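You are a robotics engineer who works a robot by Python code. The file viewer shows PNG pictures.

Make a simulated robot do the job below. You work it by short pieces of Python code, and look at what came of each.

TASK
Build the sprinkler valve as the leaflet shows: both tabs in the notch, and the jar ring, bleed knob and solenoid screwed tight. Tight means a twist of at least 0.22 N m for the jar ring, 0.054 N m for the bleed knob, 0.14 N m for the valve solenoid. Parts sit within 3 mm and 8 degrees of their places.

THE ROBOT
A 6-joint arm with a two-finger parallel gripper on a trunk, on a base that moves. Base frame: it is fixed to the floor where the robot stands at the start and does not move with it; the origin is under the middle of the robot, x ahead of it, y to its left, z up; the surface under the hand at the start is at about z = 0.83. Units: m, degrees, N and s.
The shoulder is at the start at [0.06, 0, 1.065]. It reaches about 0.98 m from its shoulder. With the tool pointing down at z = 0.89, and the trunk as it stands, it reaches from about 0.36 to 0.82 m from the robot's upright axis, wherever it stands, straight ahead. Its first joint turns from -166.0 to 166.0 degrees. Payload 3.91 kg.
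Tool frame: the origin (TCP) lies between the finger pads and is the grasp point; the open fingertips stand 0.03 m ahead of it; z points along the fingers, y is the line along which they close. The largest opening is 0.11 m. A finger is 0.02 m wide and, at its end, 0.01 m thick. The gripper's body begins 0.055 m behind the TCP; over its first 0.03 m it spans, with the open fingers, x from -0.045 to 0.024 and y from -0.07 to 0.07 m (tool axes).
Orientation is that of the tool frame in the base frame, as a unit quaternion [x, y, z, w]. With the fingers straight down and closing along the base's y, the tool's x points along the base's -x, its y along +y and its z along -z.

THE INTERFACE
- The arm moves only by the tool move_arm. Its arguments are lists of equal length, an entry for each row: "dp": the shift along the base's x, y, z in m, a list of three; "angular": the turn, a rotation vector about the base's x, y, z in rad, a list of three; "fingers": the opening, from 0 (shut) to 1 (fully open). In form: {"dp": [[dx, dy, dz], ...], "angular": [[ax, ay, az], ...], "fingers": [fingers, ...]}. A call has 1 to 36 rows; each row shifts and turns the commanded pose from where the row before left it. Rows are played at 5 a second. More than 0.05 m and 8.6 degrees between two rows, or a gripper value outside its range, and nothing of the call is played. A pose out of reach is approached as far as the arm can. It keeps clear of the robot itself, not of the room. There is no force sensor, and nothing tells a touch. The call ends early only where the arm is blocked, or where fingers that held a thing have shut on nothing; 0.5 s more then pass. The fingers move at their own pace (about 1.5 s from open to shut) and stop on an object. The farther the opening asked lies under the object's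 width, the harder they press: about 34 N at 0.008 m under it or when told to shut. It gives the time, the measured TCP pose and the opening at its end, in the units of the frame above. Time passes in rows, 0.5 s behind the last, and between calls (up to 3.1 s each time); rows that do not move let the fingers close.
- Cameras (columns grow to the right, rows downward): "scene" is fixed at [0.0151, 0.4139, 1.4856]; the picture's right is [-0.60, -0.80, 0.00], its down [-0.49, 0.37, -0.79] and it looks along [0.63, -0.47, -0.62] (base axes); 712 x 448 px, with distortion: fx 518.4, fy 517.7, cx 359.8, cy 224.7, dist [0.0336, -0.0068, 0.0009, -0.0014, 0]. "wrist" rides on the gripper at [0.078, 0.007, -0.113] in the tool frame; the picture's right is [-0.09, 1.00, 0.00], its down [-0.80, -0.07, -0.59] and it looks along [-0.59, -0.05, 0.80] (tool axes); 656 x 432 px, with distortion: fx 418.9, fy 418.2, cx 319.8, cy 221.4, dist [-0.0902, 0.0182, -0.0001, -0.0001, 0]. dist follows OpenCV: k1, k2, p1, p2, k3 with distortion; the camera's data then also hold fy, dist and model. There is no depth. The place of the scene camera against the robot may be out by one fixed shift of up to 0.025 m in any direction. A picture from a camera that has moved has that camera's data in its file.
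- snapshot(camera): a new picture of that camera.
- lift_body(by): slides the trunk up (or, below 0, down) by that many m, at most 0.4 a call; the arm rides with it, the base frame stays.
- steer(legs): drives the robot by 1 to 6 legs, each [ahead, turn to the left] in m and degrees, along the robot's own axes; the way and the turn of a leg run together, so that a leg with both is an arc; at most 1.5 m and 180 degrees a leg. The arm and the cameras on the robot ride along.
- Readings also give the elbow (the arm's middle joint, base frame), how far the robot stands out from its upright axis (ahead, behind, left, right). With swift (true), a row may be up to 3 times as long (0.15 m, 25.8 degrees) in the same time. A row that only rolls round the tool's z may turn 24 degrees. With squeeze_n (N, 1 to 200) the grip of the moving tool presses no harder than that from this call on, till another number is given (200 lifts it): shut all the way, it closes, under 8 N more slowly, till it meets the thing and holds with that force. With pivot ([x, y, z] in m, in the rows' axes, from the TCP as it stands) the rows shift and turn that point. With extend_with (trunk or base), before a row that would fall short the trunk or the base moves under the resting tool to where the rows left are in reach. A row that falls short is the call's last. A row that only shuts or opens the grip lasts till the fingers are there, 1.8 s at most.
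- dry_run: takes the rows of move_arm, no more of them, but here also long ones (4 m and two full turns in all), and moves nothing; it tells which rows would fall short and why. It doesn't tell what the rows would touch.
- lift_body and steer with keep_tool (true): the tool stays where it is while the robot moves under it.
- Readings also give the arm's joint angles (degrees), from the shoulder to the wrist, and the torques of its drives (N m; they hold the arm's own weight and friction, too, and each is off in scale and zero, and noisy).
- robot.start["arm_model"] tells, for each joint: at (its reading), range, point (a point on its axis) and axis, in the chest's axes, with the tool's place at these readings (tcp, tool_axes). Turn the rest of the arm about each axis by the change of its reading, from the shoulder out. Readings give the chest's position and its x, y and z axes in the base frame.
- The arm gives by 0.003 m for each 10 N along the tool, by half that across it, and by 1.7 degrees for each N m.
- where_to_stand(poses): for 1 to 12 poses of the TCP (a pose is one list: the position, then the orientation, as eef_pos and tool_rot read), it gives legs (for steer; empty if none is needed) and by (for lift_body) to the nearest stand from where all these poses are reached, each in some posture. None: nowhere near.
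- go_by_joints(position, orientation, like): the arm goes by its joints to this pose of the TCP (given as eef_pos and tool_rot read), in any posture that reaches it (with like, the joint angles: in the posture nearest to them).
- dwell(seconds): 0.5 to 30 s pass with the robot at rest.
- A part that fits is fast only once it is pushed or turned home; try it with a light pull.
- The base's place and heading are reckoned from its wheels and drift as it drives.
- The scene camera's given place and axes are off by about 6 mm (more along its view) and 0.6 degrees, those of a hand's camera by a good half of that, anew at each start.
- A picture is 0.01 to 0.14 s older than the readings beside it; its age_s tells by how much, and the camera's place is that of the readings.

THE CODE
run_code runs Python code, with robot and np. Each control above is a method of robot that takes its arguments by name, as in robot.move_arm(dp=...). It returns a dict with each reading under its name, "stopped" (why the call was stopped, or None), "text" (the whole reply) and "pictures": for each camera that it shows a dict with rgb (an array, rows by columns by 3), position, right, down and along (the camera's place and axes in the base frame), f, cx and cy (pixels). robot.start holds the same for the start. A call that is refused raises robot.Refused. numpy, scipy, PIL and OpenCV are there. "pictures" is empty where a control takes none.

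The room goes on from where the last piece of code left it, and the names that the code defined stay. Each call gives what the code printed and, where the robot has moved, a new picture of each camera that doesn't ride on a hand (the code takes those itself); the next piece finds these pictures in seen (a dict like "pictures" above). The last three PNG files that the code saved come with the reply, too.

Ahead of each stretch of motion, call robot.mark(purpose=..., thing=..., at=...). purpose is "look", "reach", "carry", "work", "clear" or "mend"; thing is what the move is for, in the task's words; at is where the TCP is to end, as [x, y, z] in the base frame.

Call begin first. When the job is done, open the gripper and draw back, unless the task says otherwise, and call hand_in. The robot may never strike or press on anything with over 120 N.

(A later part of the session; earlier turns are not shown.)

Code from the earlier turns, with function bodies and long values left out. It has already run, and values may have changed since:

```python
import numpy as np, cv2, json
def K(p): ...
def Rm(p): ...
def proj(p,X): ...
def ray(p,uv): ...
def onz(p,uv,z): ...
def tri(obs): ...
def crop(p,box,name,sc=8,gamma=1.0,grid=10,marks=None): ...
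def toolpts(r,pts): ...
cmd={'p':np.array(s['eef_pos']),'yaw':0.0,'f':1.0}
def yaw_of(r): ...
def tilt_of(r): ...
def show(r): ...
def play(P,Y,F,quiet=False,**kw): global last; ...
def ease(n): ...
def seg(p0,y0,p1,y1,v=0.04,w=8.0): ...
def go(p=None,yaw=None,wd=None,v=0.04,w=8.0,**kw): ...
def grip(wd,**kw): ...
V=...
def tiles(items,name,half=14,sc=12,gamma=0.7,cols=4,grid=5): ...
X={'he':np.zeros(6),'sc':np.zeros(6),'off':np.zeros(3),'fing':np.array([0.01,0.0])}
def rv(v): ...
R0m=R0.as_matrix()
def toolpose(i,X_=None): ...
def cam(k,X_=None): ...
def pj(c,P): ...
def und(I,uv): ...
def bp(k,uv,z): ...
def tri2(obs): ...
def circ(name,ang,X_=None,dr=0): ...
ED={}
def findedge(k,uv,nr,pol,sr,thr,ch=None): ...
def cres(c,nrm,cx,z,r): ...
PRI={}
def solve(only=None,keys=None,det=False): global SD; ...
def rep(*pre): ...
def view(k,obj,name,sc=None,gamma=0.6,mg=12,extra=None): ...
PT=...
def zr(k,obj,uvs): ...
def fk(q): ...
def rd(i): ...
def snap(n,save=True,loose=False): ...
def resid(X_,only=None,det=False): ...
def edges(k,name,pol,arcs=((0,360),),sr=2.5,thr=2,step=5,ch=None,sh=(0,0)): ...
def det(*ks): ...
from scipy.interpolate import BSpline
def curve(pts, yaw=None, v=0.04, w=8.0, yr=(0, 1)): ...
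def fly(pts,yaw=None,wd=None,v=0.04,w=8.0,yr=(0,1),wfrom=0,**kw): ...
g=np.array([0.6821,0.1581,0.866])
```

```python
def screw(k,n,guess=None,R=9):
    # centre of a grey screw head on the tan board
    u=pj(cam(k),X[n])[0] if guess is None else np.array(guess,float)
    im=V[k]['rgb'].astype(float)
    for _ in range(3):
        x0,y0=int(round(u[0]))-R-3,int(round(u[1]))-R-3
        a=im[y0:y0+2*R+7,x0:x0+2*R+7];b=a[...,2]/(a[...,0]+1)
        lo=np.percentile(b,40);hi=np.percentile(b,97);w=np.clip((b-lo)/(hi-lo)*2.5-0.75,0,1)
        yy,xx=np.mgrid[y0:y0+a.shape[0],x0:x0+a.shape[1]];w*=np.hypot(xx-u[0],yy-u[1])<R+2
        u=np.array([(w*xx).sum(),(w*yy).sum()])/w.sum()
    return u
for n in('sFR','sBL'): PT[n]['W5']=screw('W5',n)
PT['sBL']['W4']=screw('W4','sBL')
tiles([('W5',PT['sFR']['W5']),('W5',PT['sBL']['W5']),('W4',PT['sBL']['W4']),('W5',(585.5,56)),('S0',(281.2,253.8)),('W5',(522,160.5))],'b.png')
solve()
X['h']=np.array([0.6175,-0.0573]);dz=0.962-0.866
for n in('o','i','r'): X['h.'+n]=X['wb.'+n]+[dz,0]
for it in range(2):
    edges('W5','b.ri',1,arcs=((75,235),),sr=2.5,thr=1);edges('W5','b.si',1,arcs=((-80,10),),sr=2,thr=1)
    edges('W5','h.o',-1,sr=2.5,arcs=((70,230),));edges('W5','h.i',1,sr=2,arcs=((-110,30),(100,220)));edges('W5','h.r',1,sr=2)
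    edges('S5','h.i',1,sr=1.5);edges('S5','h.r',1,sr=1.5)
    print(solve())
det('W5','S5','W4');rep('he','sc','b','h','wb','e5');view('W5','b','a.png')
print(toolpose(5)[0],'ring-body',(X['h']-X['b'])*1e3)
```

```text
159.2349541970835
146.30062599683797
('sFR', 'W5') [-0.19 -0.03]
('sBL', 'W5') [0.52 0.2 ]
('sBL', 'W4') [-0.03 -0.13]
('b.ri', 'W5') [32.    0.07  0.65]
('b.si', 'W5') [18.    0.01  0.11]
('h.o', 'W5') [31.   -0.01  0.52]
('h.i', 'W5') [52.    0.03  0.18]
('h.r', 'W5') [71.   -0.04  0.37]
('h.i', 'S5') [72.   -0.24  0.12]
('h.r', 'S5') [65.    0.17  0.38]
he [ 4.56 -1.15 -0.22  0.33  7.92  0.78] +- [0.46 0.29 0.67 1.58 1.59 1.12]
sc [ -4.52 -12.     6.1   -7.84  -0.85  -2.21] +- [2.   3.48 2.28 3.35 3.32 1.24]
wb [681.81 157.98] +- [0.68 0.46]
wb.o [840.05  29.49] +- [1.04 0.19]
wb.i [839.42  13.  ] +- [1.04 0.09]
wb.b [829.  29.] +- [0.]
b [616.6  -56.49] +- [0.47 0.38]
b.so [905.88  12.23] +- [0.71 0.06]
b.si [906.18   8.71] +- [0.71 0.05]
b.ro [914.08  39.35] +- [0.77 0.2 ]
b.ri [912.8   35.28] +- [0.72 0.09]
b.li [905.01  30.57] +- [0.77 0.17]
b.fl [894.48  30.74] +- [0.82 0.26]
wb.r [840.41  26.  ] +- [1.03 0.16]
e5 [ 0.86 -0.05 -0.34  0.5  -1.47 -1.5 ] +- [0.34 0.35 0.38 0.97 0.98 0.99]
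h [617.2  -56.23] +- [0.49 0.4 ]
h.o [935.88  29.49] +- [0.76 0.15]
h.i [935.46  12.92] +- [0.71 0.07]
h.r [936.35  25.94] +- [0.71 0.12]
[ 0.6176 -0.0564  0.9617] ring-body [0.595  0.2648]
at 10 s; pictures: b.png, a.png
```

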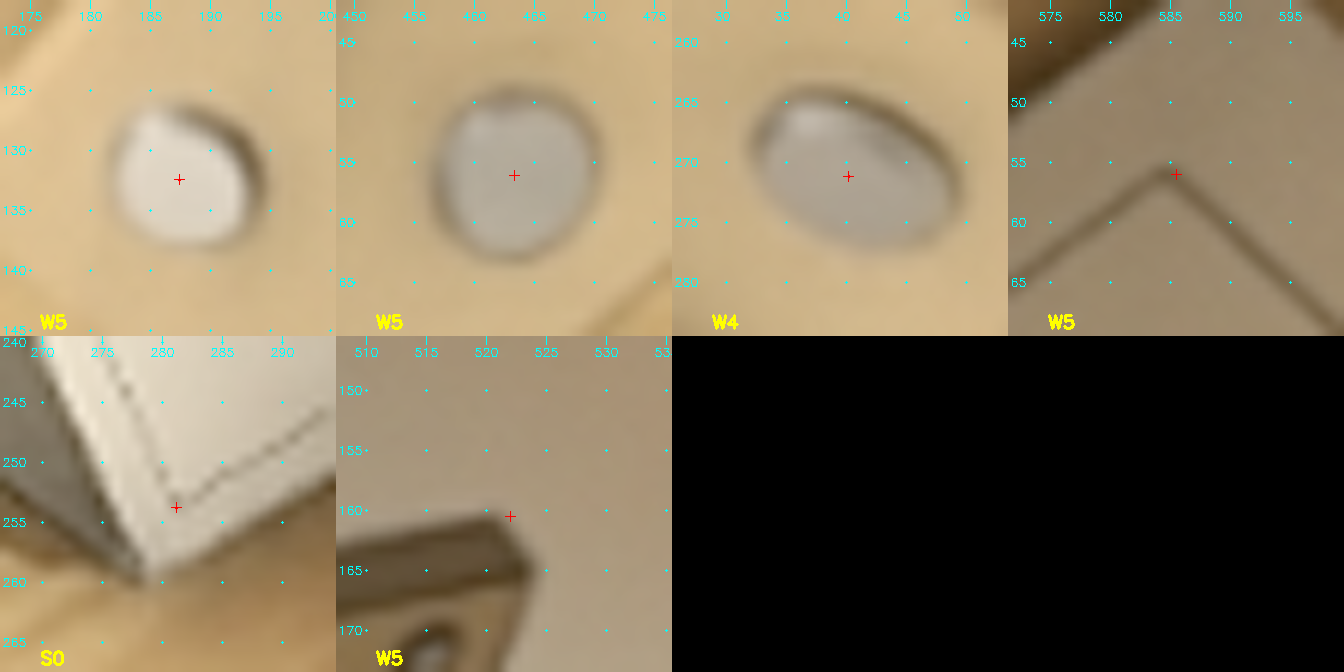

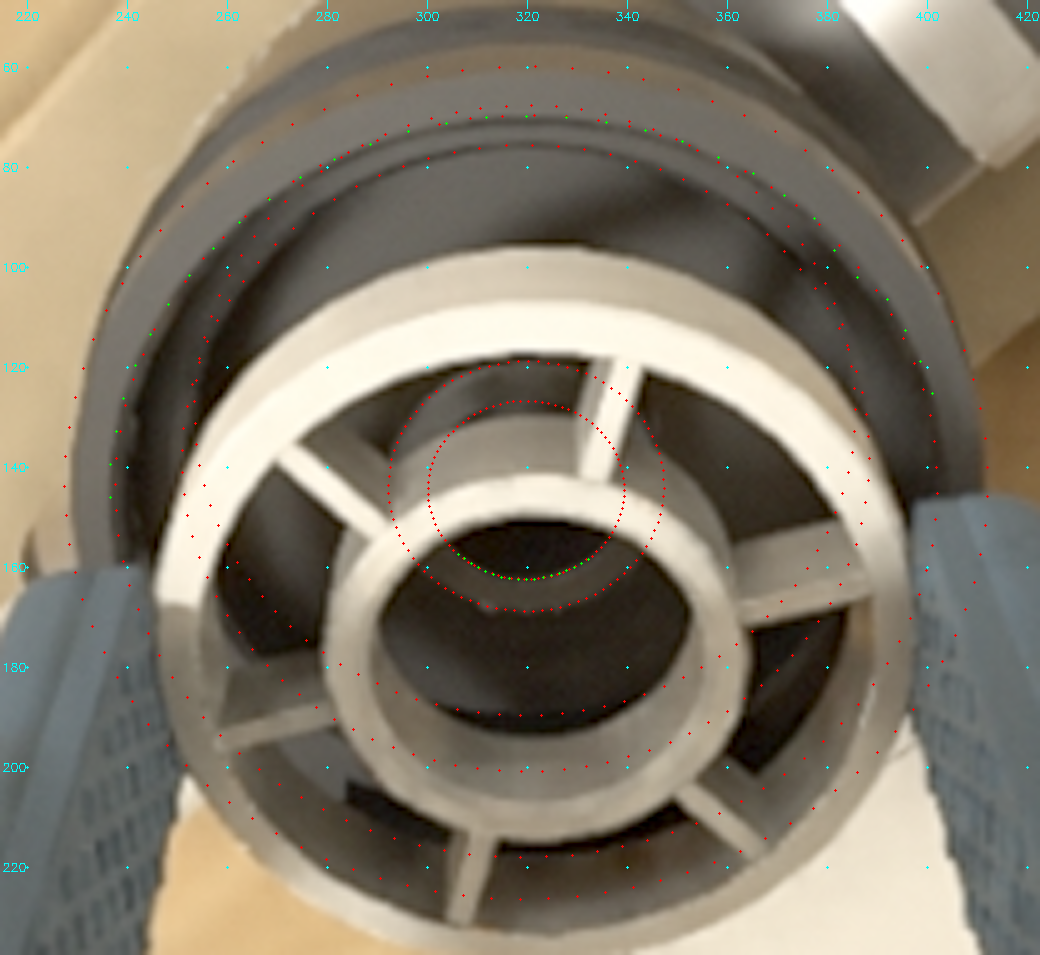

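```python
go([0.6162,-0.0566,0.944],v=0.008)
snap(6,loose=True)
def drop(obj):
    for k in list(ED):
        if k[1].split('.')[0]==obj: ED.pop(k)
def locate(i,names=('sFR','sBL','sFL')):
    k='W%d'%i;it=[]
    for n in names:
        u=pj(cam(k),X[n])[0]
        if 14<u[0]<640 and 14<u[1]<280: PT[n][k]=screw(k,n);it.append((k,PT[n][k]))
    if it: tiles(it,'b.png')
locate(6)
drop('h')
for n in('o','i','r'): X['h.'+n][0]-=0.018
X['h']-=[.0005,.0002]
solve(keys=['e6'])
for it in range(2):
    edges('W6','b.ri',1,arcs=((85,215),),sr=2.5,thr=1);edges('W6','b.si',1,arcs=((-120,50),),sr=2,thr=1)
    edges('W6','h.o',-1,sr=2.5,arcs=((70,230),));edges('W6','h.i',1,sr=2,arcs=((-110,30),(100,220)));edges('W6','h.r',1,sr=2)
    edges('S6','h.i',1,sr=1.5);edges('S6','h.r',1,sr=1.5)
    PRI['h.r']=(np.array([0.918,0.02595]),np.array([1,.00005]))
    print(solve(keys=['e6','h','h.o','h.i','h.r']))
det('W6','S6');rep('h','e6');view('W6','b','a.png')
print(toolpose(6)[0],'ring-body',(X['h']-X['b'])*1e3)
```

```text
t 11.1 pos [0.6169, -0.0565, 0.9456] err mm [0.7 0.1 1.6] yaw -30.13 (cmd -30.00) tilt [ 0.08 -0.14] w 0.0586 stopped None
   q [5.9, 34.8, 0.0, 97.4, -0.1, 47.6, 24.4] tau [-0.5, -16.49, 0.43, -5.45, -0.06, 0.01, -0.01]
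view 6 pose-cmd mm [0.3 0.1 0.8] deg [-0.12 -0.14 -0.18] chest z 1.0637
156.52917555990572
157.09252317963364
('sFR', 'W6') [-0.13  0.1 ]
('sBL', 'W6') [0.53 0.1 ]
('b.ri', 'W6') [26.    0.04  0.72]
('b.si', 'W6') [34.    0.06  0.25]
('h.o', 'W6') [32.   -0.01  0.42]
('h.i', 'W6') [52.    0.04  0.17]
('h.r', 'W6') [72.    0.02  0.38]
('h.i', 'S6') [72.   -0.23  0.1 ]
('h.r', 'S6') [64.   -0.08  0.15]
h [616.02 -56.69] +- [0.14 0.1 ]
h.o [918.49  29.51] +- [0.37 0.09]
h.i [918.26  12.94] +- [0.27 0.05]
h.r [919.12  25.96] +- [0.26 0.04]
e6 [ 0.08 -0.26  0.59 -0.34 -3.07 -3.49] +- [0.07 0.07 0.17 1.01 1.11 1.12]
[ 0.6163 -0.0569  0.9446] ring-body [-0.5826 -0.1984]
at 11 s; pictures: scene, w.png, b.png, a.png
```

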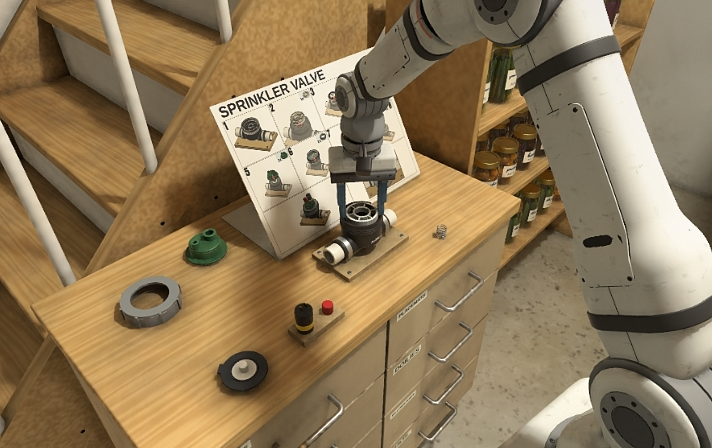

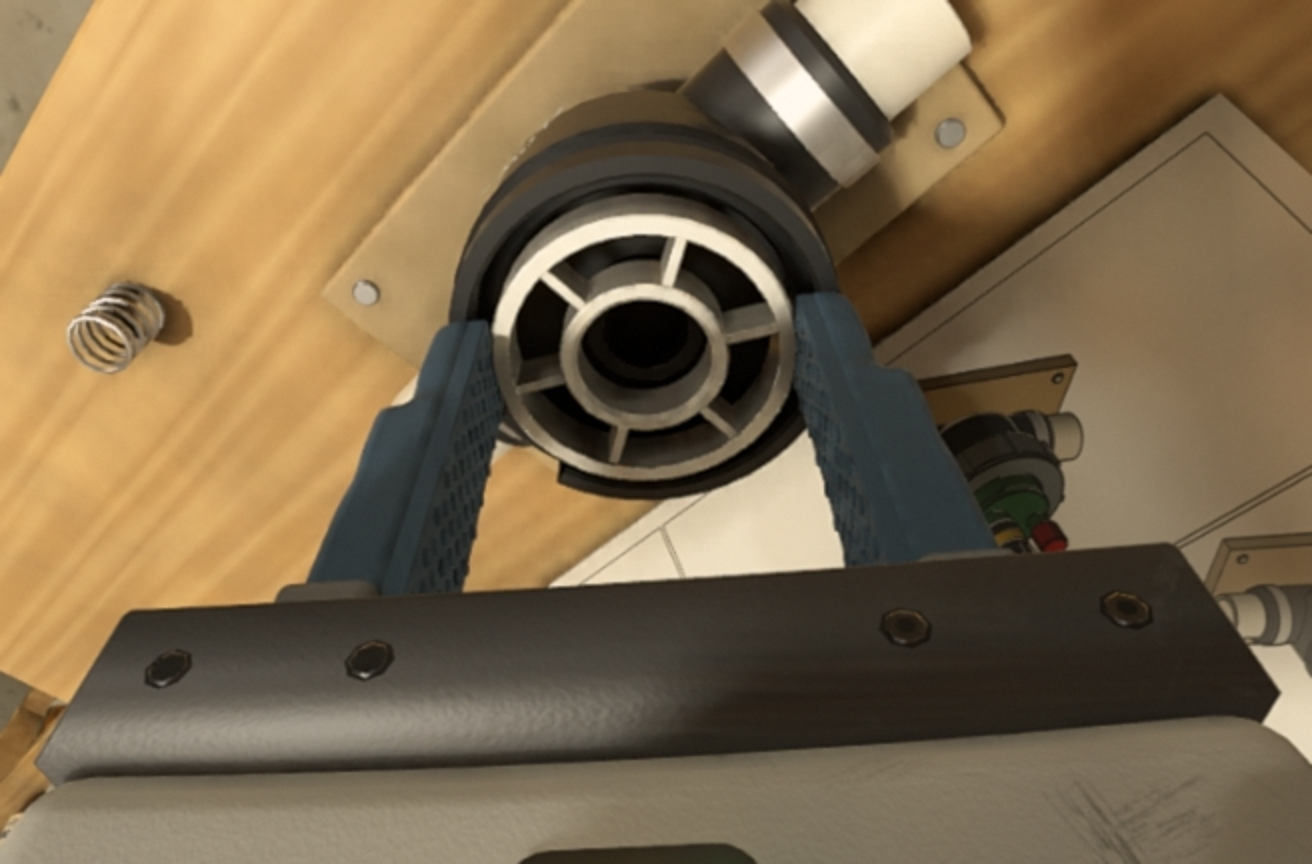

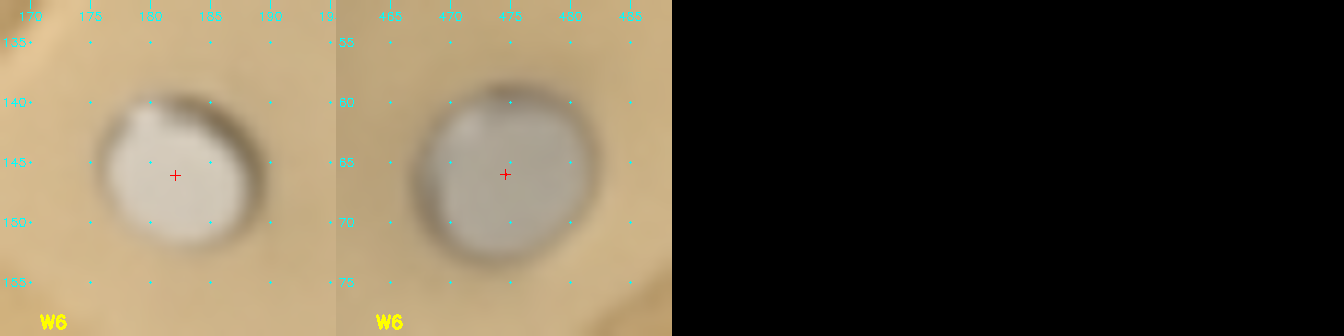

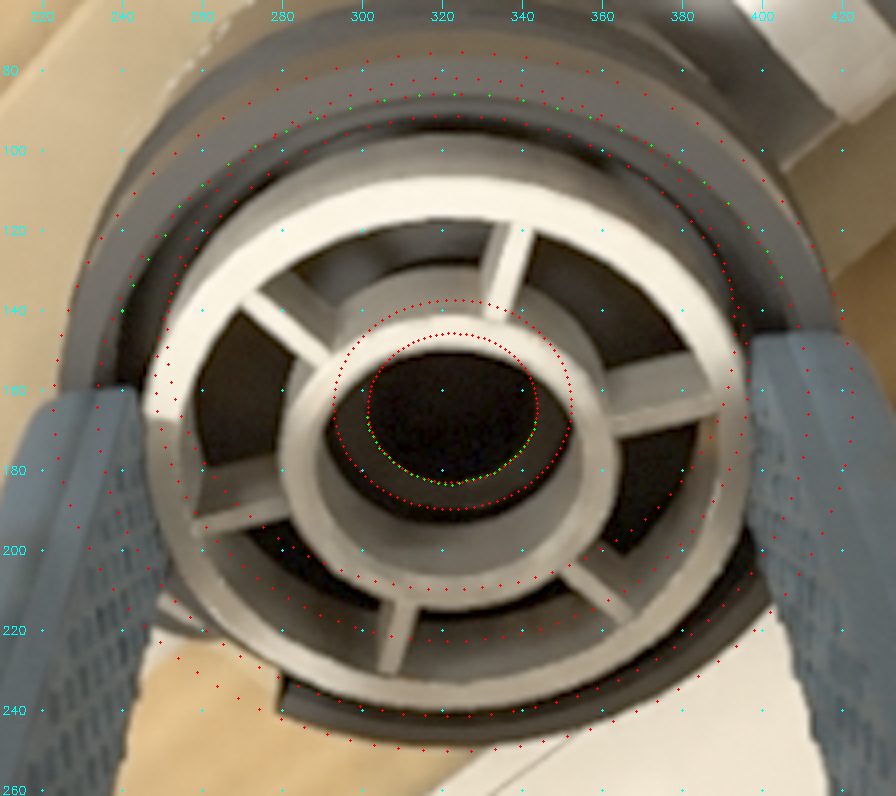

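```python
robot.mark(purpose="clear",thing="white support ring",at=[0.6162,-0.0566,0.944])
grip(0.068)
snap(7,loose=True)
view('W7','b','a.png');view('S7','b','b.png')
```

```text
t 11.9 pos [0.617, -0.0565, 0.9456] err mm [0.8 0.1 1.6] yaw -30.13 (cmd -30.00) tilt [ 0.08 -0.14] w 0.0673 stopped None
   q [5.9, 34.8, 0.0, 97.4, -0.1, 47.7, 24.3] tau [-0.92, -16.36, 0.35, -5.34, 0.13, -0.14, -0.02]
view 7 pose-cmd mm [0.2 0.1 0.8] deg [-0.11 -0.09 -0.13] chest z 1.0636
at 12 s; pictures: scene, w.png, a.png, b.png
```

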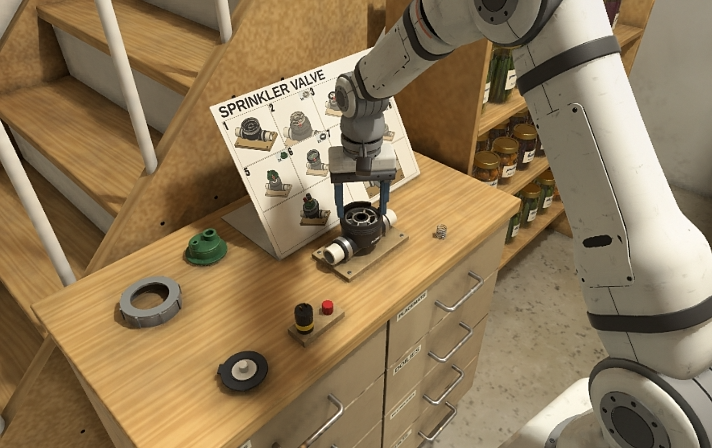

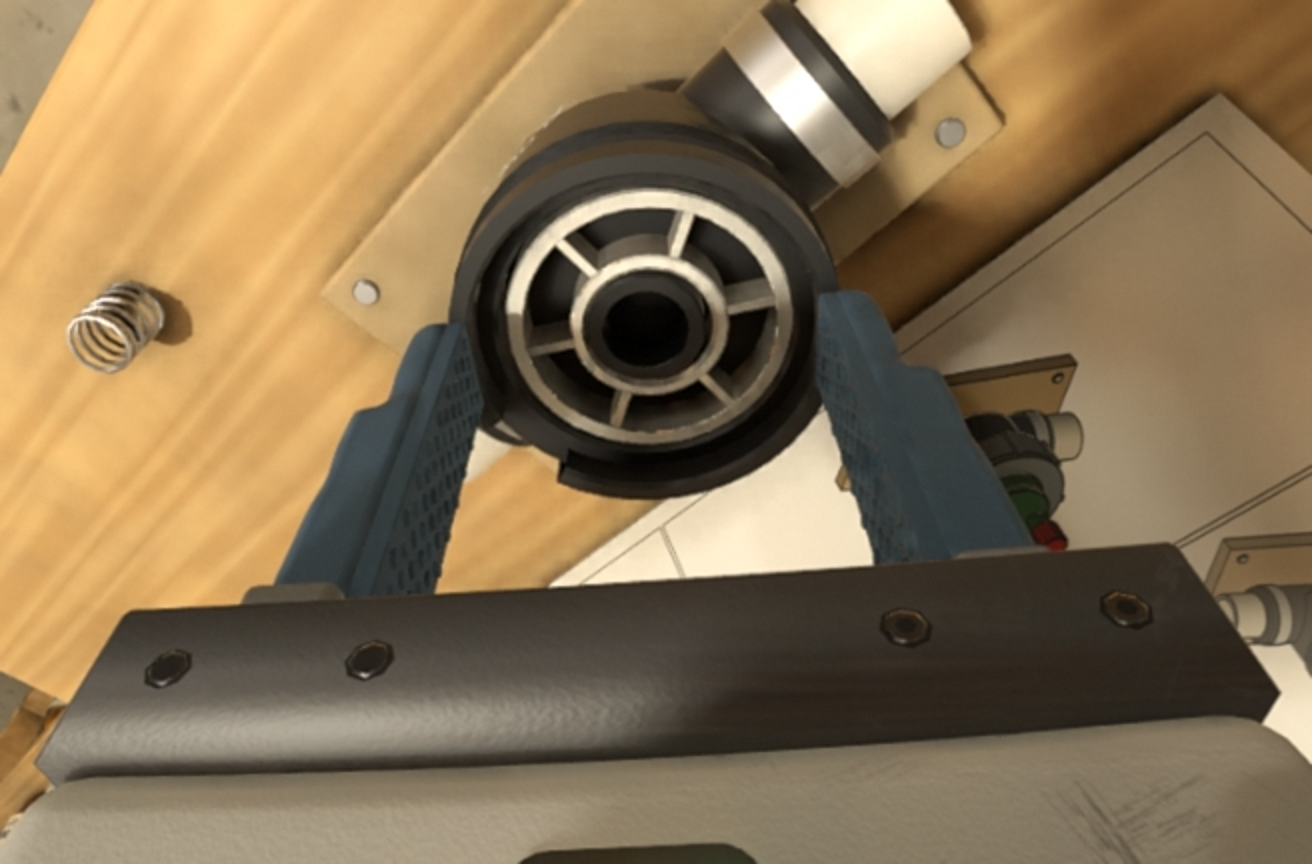

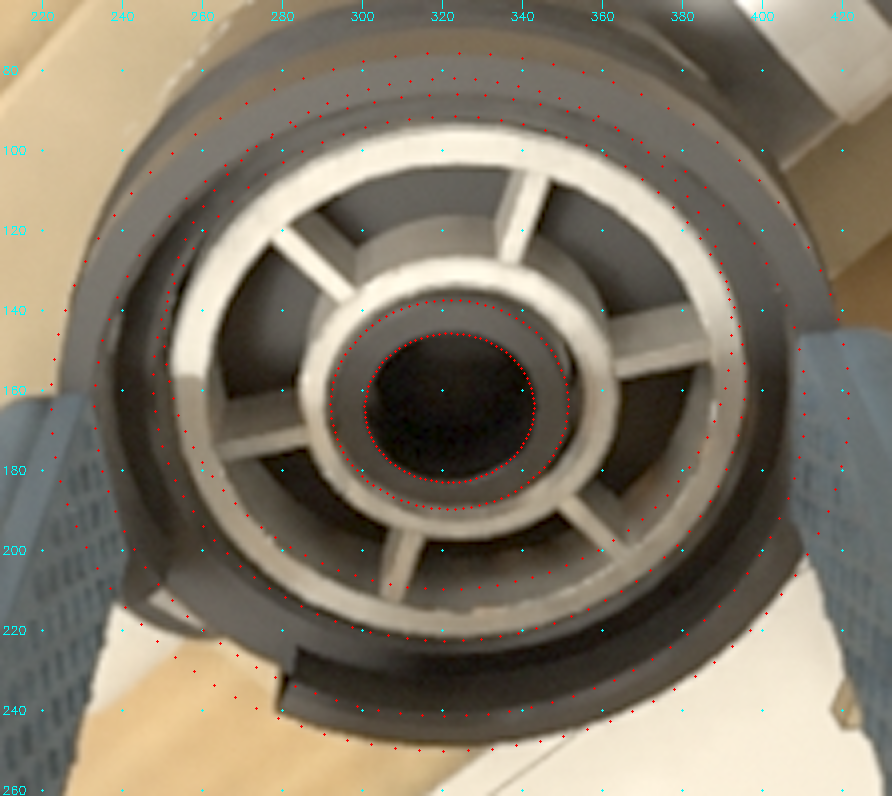

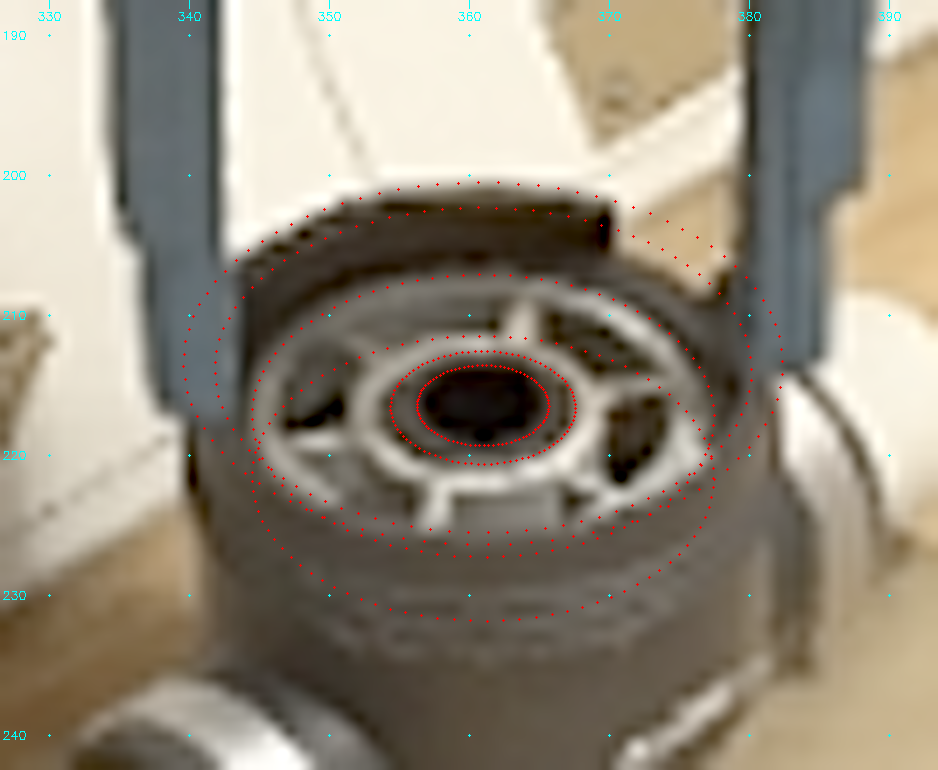

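```python
locate(7);solve(keys=['e7'])
for it in range(2):
    edges('W7','b.si',1,sr=2,thr=1);edges('W7','b.ri',1,arcs=((85,215),(-50,20)),sr=2,thr=1);edges('W7','b.ro',1,arcs=((-58,20),),sr=2);solve(keys=['e7'])
drop('h');PRI.pop('h.r')
for k in['h','h.o','h.i','h.r']: X.pop(k)
import time;t0=time.time();print(solve(),time.time()-t0);rep('b','he','e7')
def pol(P,c): d=np.atleast_2d(P)[:,:2]-c[:2];return np.round(np.c_[np.hypot(*d.T)*1e3,np.degrees(np.arctan2(d[:,1],d[:,0]))],1)
print('board',pol(X['sFR'],X['sFL']),pol(X['sBL'],X['sFL']),(X['sFR']+X['sBL'])/2)
print('notch',pol(bp('W7',[(283.5,224),(279.5,229),(251,203),(245,207.5)],0.9062),X['b']),pol(bp('W7',[(282,233),(278.3,240)],0.9135),X['b']),pol(bp('S2',[(370.4,201.8),(378.7,206.5)],0.9135),X['b']))
crop(V['S7'],(208,342,278,400),'a.png',16,0.7)
crop(V['W7'],(225,180,305,255),'b.png',12,0.45)
for z in(.835,.84,.845): print(z,bp('S7',(243.7,369.5),z),pol(bp('S7',[(219.2,363.7),(216.7,372.6)],z),bp('S7',(243.7,369.5),z)))
```

```text
154.7733017565294 2.9115707874298096
he [ 4.63 -1.4  -0.28  0.26  9.29  1.24] +- [0.45 0.27 0.66 1.51 1.51 1.05]
b [616.61 -56.36] +- [0.47 0.37]
b.so [905.88  12.22] +- [0.71 0.06]
b.si [906.24   8.75] +- [0.71 0.03]
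b.ro [914.06  39.34] +- [0.75 0.19]
b.ri [912.77  35.27] +- [0.71 0.09]
b.li [905.01  30.56] +- [0.77 0.17]
b.fl [894.46  30.75] +- [0.82 0.26]
e7 [ 0.13 -0.06  1.07 -1.08 -2.36 -2.77] +- [0.33 0.34 0.36 1.15 1.22 1.22]
board [[145.8 -80.4]] [[80.3  9.2]] [ 0.6171 -0.0564  0.8405]
notch [[ 35.4 -65. ]
 [ 38.8 -65.4]
 [ 36.6 -93.8]
 [ 40.3 -93.1]] [[ 35.  -65.7]
 [ 39.4 -65.1]] [[ 40.3 -63.4]
 [ 39.4 -94.5]]
0.835 [0.495  0.2548 0.835 ] [[40.2 37.8]
 [39.4 60.7]]
0.84 [0.4913 0.256  0.84  ] [[39.9 37.8]
 [39.1 60.7]]
0.845 [0.4876 0.2571 0.845 ] [[39.6 37.8]
 [38.8 60.7]]
at 12 s; pictures: a.png, b.png
```

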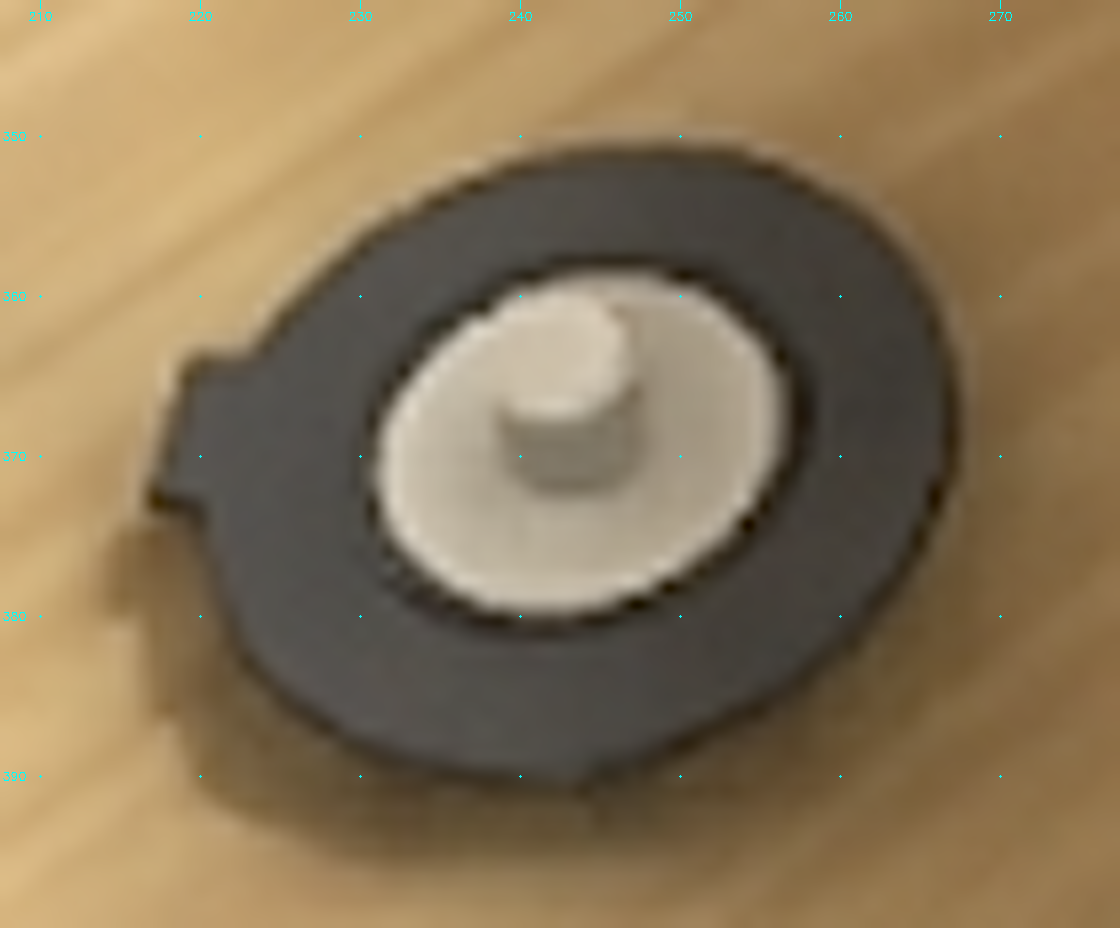

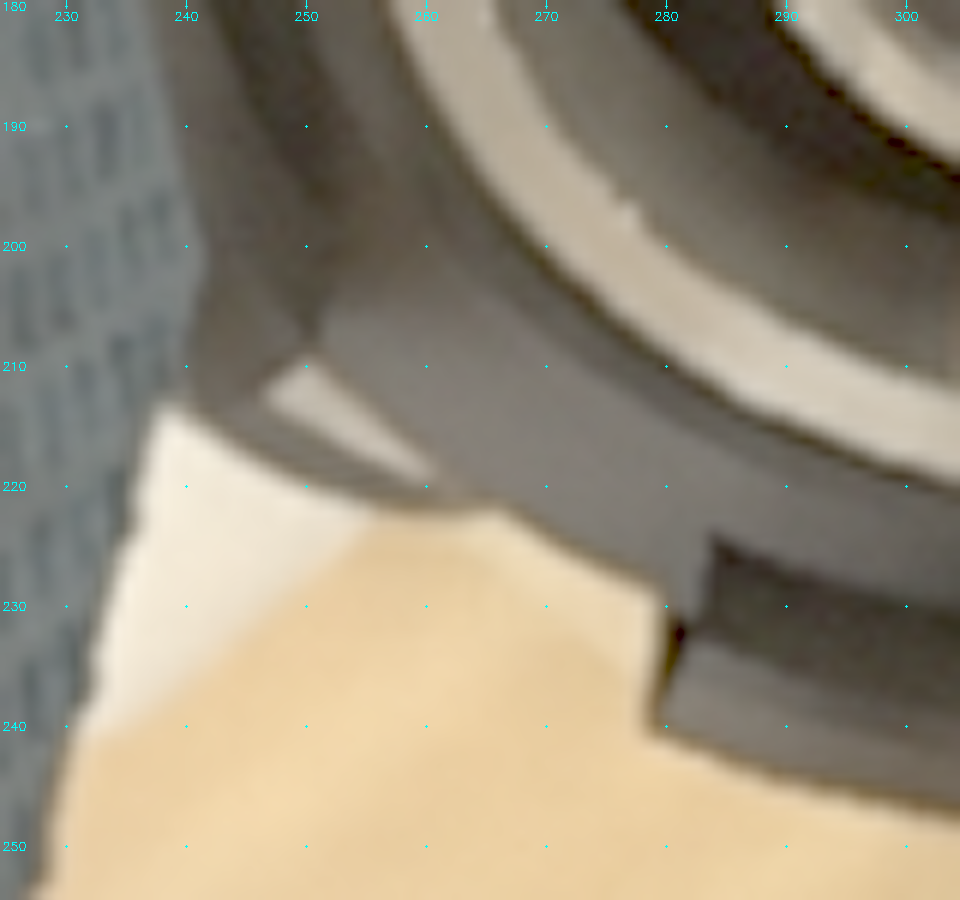

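```python
NOTCH=-80.4
robot.mark(purpose="reach",thing="diaphragm",at=[0.4915,0.256,0.875])
fly([[0.612,-0.05,1.0],[0.54,0.15,1.0],[0.4915,0.256,0.96],[0.4915,0.256,0.905]],yaw=125,wd=0.045,w=8.5,wfrom=4)
snap(8)
```

```text
t 16.6 pos [0.4919, 0.257, 0.9066] err mm [0.4 1.  1.6] yaw 124.97 (cmd 125.00) tilt [-0.05 -0.1 ] w 0.0444 stopped None
   q [-30.8, 32.5, 0.0, 109.9, 0.0, 37.9, -94.2] tau [0.22, -17.11, 0.13, -6.2, 0.03, -0.04, 0.02]
view 8 pose-cmd mm [-0.3  1.3  0.8] deg [-0.13  0.15 -0.02] chest z 1.0636
at 17 s; pictures: scene, w.png
```

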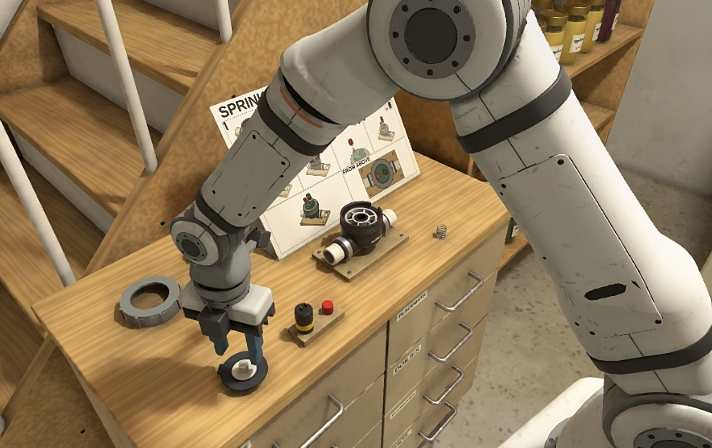

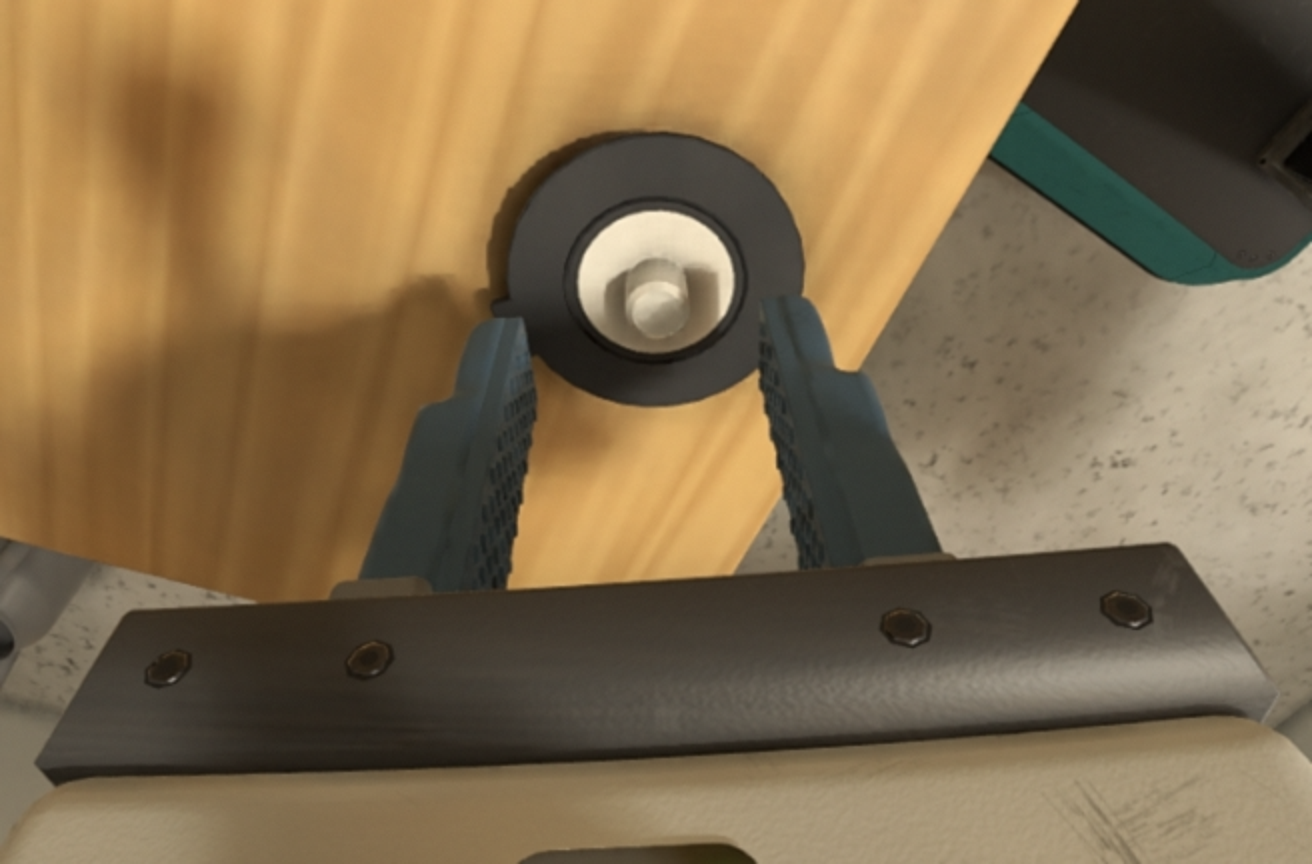

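```python
P,e=tri2({'S7':(243.7,369.2),'W8':(328,140)});print(P,e)
P2,e=tri2({'S7':(242.3,363.7),'W8':(327.7,154.3)});print(P2,e)
X['d']=P[:2].copy();X['d.p']=np.array([P[2],0.0182]);X['d.o']=np.array([P[2]-.002,0.0342]);X['d.t']=np.array([P2[2],0.0065])
for it in range(3):
    sr=3 if it==0 else 1.5
    edges('W8','d.p',-1,sr=sr);edges('S7','d.p',-1,sr=1.5)
    edges('W8','d.o',1,sr=sr,arcs=((80,170),(215,380)));edges('S7','d.o',1,sr=1.5,arcs=((-130,25),))
    if it: edges('W8','d.t',-1,sr=1.5,ch=(-1,0,1.5),thr=0.7);edges('S7','d.t',-1,sr=1.5,arcs=((100,290),))
    print(solve())
det('W8','S7');rep('d','he','sc','e8','b');view('W8','d','a.png');view('S7','d','b.png');print(toolpose(8)[0])
```

```text
[0.4883 0.2557 0.8437] [ 0.8  0.1 -0.2  0.1]
[0.4885 0.2562 0.8571] [ 0.5  0.1 -0.1  0.1]
199.56798218977278
192.79658503773948
184.56876940927603
('d.p', 'W8') [72.   -0.01  0.11]
('d.p', 'S7') [72.    0.09  0.13]
('d.o', 'W8') [37.    0.02  0.35]
('d.o', 'S7') [31.    0.09  0.15]
('d.t', 'W8') [58.    0.07  0.33]
('d.t', 'S7') [37.  -0.2  0.4]
he [ 4.83 -1.44 -0.71  0.53  9.55  0.73] +- [0.38 0.27 0.55 1.46 1.45 0.96]
sc [ -6.32 -13.83   5.01  -6.6   -3.42  -2.47] +- [1.77 2.49 2.1  2.89 2.46 1.12]
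b [616.45 -56.46] +- [0.43 0.35]
b.so [906.09  12.23] +- [0.65 0.06]
b.si [906.45   8.76] +- [0.65 0.03]
b.ro [914.29  39.33] +- [0.69 0.19]
b.ri [912.98  35.28] +- [0.66 0.08]
b.li [905.22  30.56] +- [0.71 0.17]
b.fl [894.67  30.75] +- [0.77 0.25]
e8 [ 0.08  0.92  0.7  -1.33  1.13 -0.14] +- [0.43 0.42 0.44 1.04 1.04 1.06]
d [488.58 256.02] +- [0.42 0.44]
d.p [844.16  17.9 ] +- [0.7  0.09]
d.o [842.89  34.51] +- [0.72 0.16]
d.t [856.58   6.9 ] +- [0.67 0.05]
[0.4916 0.2569 0.9057]
at 17 s; pictures: a.png, b.png
```

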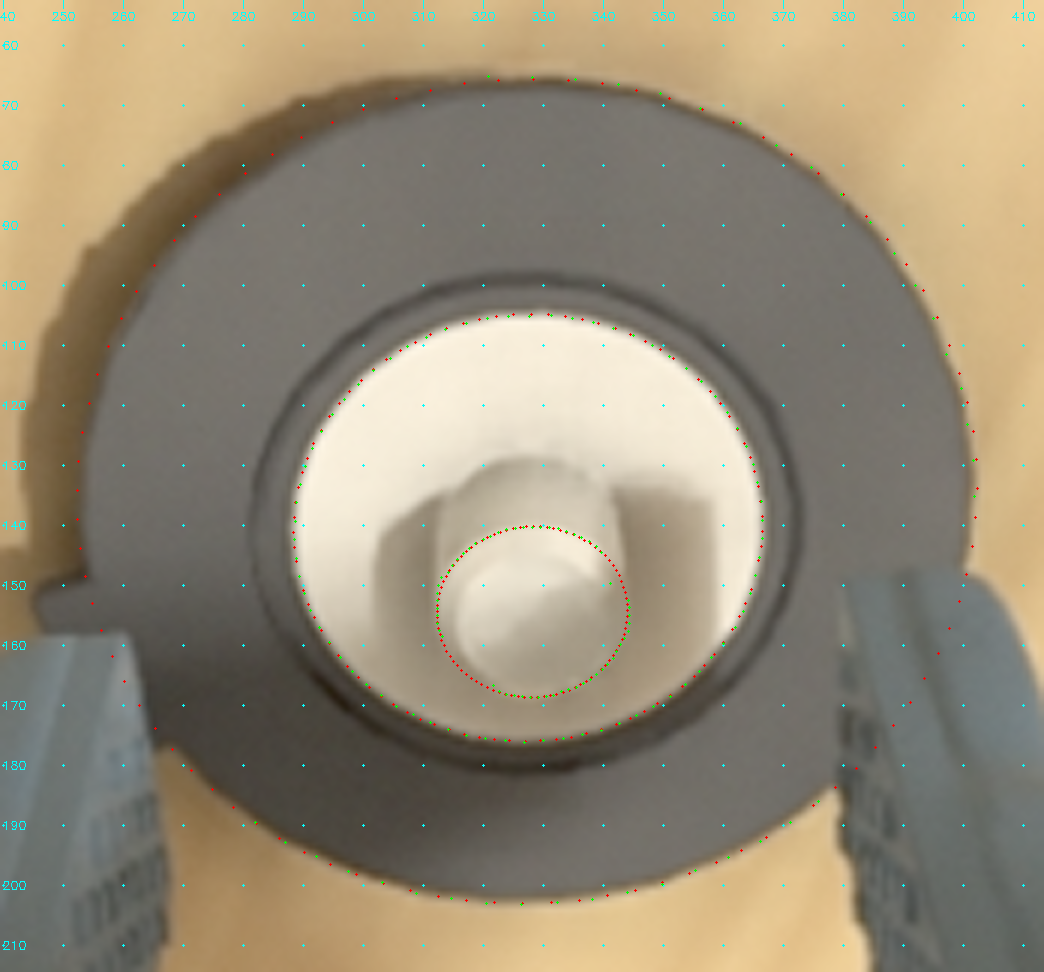

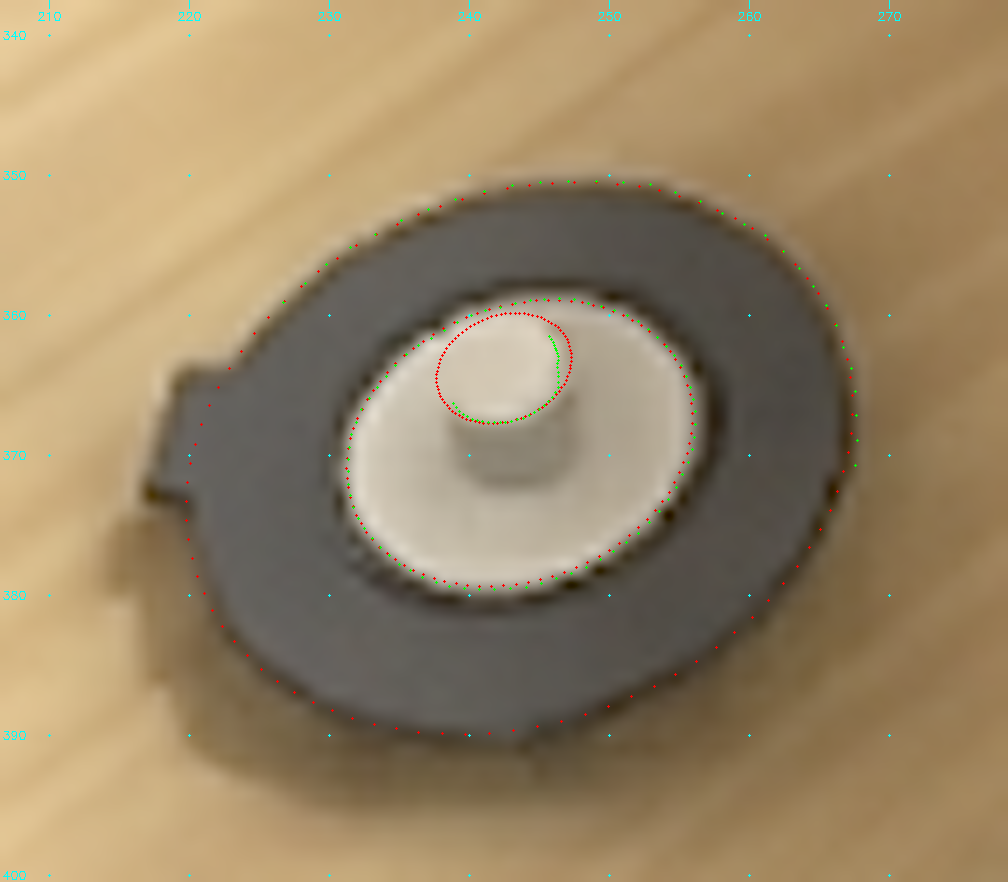

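```python
def down_and_grip(p,wd,sq,yaw=None,v=0.015):
    yaw=cmd['yaw'] if yaw is None else yaw
    P,Y=seg(cmd['p'],cmd['yaw'],np.array(p),yaw,v)
    return play(np.vstack([P,P[-1],P[-1]]),np.r_[Y,Y[-1],Y[-1]],[wd/0.11]*(len(P)+1)+[0],squeeze_n=sq)
down_and_grip([0.4886,0.2553,0.8757],0.026,20)
snap(9)
view('W9','d','a.png',mg=25)
```

```text
t 18.7 pos [0.4886, 0.2555, 0.8785] err mm [0.  0.2 2.8] yaw 124.82 (cmd 125.00) tilt [0.   0.26] w 0.0127 stopped None
   q [-30.8, 35.3, 0.0, 111.0, 0.4, 33.5, -94.5] tau [-1.19, -17.54, 0.31, -5.32, -0.02, 0.06, 0.03]
view 9 pose-cmd mm [-0.1  0.8  0.9] deg [ 0.28 -0.04 -0.11] chest z 1.0636
at 19 s; pictures: scene, w.png, a.png
```

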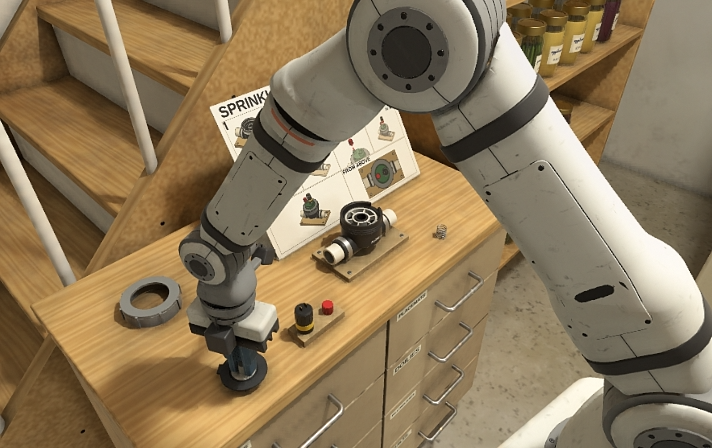

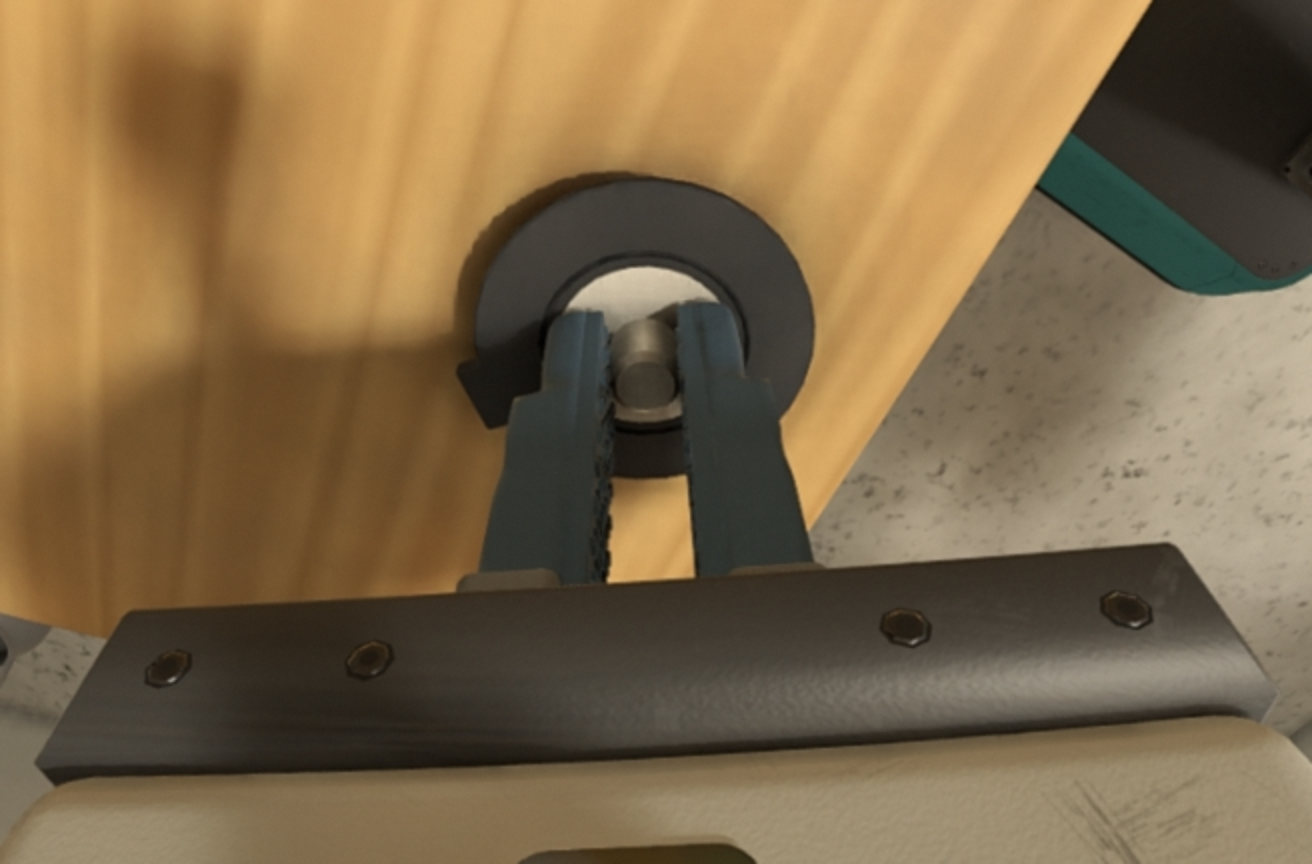

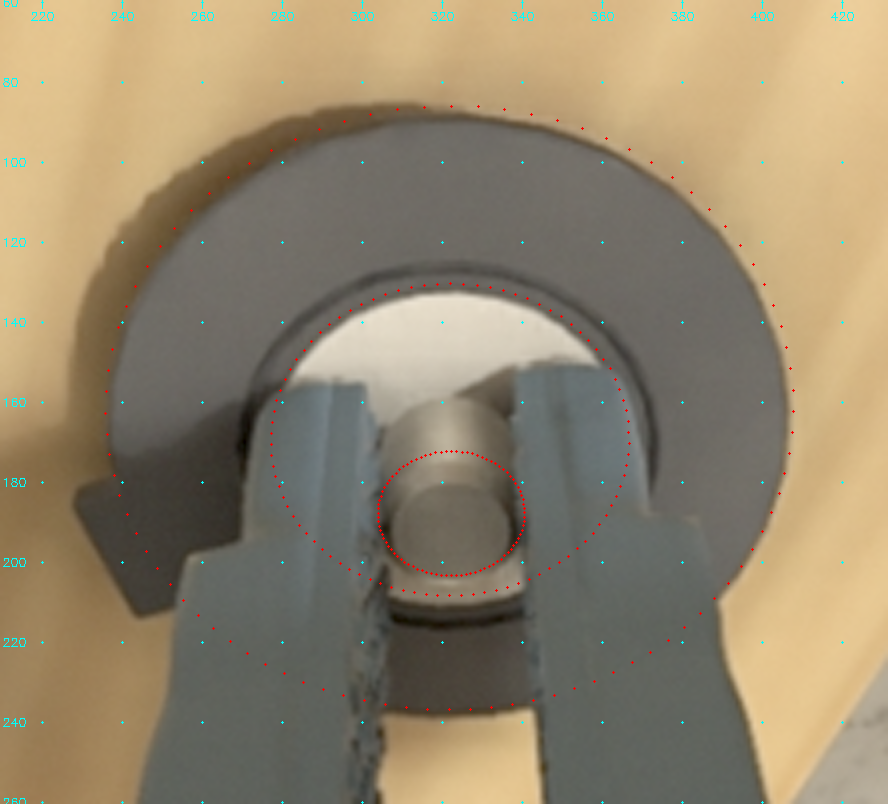

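```python
def held(obj,src,k0,k1,parts):
    # copy a model that rides with the tool from view k0 to view k1
    p0,Ra=toolpose(k0);p1,Rb=toolpose(k1);z=X[src+'.'+parts[0]][0]
    c=p1+Rb@Ra.T@(np.r_[X[src],z]-p0);vals={n:X[src+'.'+n]+[c[2]-z,0] for n in parts}
    drop(obj);X[obj]=c[:2]
    for n in parts: X[obj+'.'+n]=vals[n]
held('h','d',9,9,'po')
for it in range(2):
    edges('W9','h.p',-1,sr=3.5,arcs=((245,365),(105,145)));edges('W9','h.o',1,sr=3,arcs=((115,137),(190,390)));solve(keys=['h'])
c=X['h'];T=bp('W9',[(227.8,183.5),(244.3,214.2)],X['h.o'][0]);print(c,pol(T,c),pol(T.mean(0),c))
tab=pol(T.mean(0),c)[0,1];yawp=125+NOTCH-tab
p9,R9=toolpose(9);inh=R9.T@(np.r_[c,X['h.o'][0]]-p9);print('in hand',inh,yawp)
tg=np.r_[X['b'],0]-rv([0,0,np.radians(yawp)])@R0m@inh;print(tg)
robot.mark(purpose="carry",thing="diaphragm",at=[tg[0],tg[1],0.943])
fly([[0.4886,0.2553,0.96],[0.54,0.13,1.0],[tg[0]-.0005,tg[1],1.0],[tg[0]-.0005,tg[1],0.958]],yaw=yawp,w=8.5,yr=(0.02,0.98))
snap(10)
```

```text
[0.4881 0.257 ] [[39.1 37.5]
 [39.4 61.7]] [[38.4 49.6]]
in hand [-0.0007 -0.0001  0.0337] -5.000000000000007
[ 0.6157 -0.0563  0.0337]
t 22.9 pos [0.6142, -0.0567, 0.9586] err mm [-1.  -0.4  0.6] yaw -5.04 (cmd -5.00) tilt [ 0.11 -0.12] w 0.0127 stopped None
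   q [5.8, 33.5, 0.0, 97.4, -0.2, 49.0, -0.7] tau [-1.4, -18.11, 0.35, -7.37, 0.02, -0.07, 0.06]
view 10 pose-cmd mm [-1.  -0.2 -0.6] deg [-0.14 -0.1  -0.01] chest z 1.0636
at 23 s; pictures: scene, w.png
```

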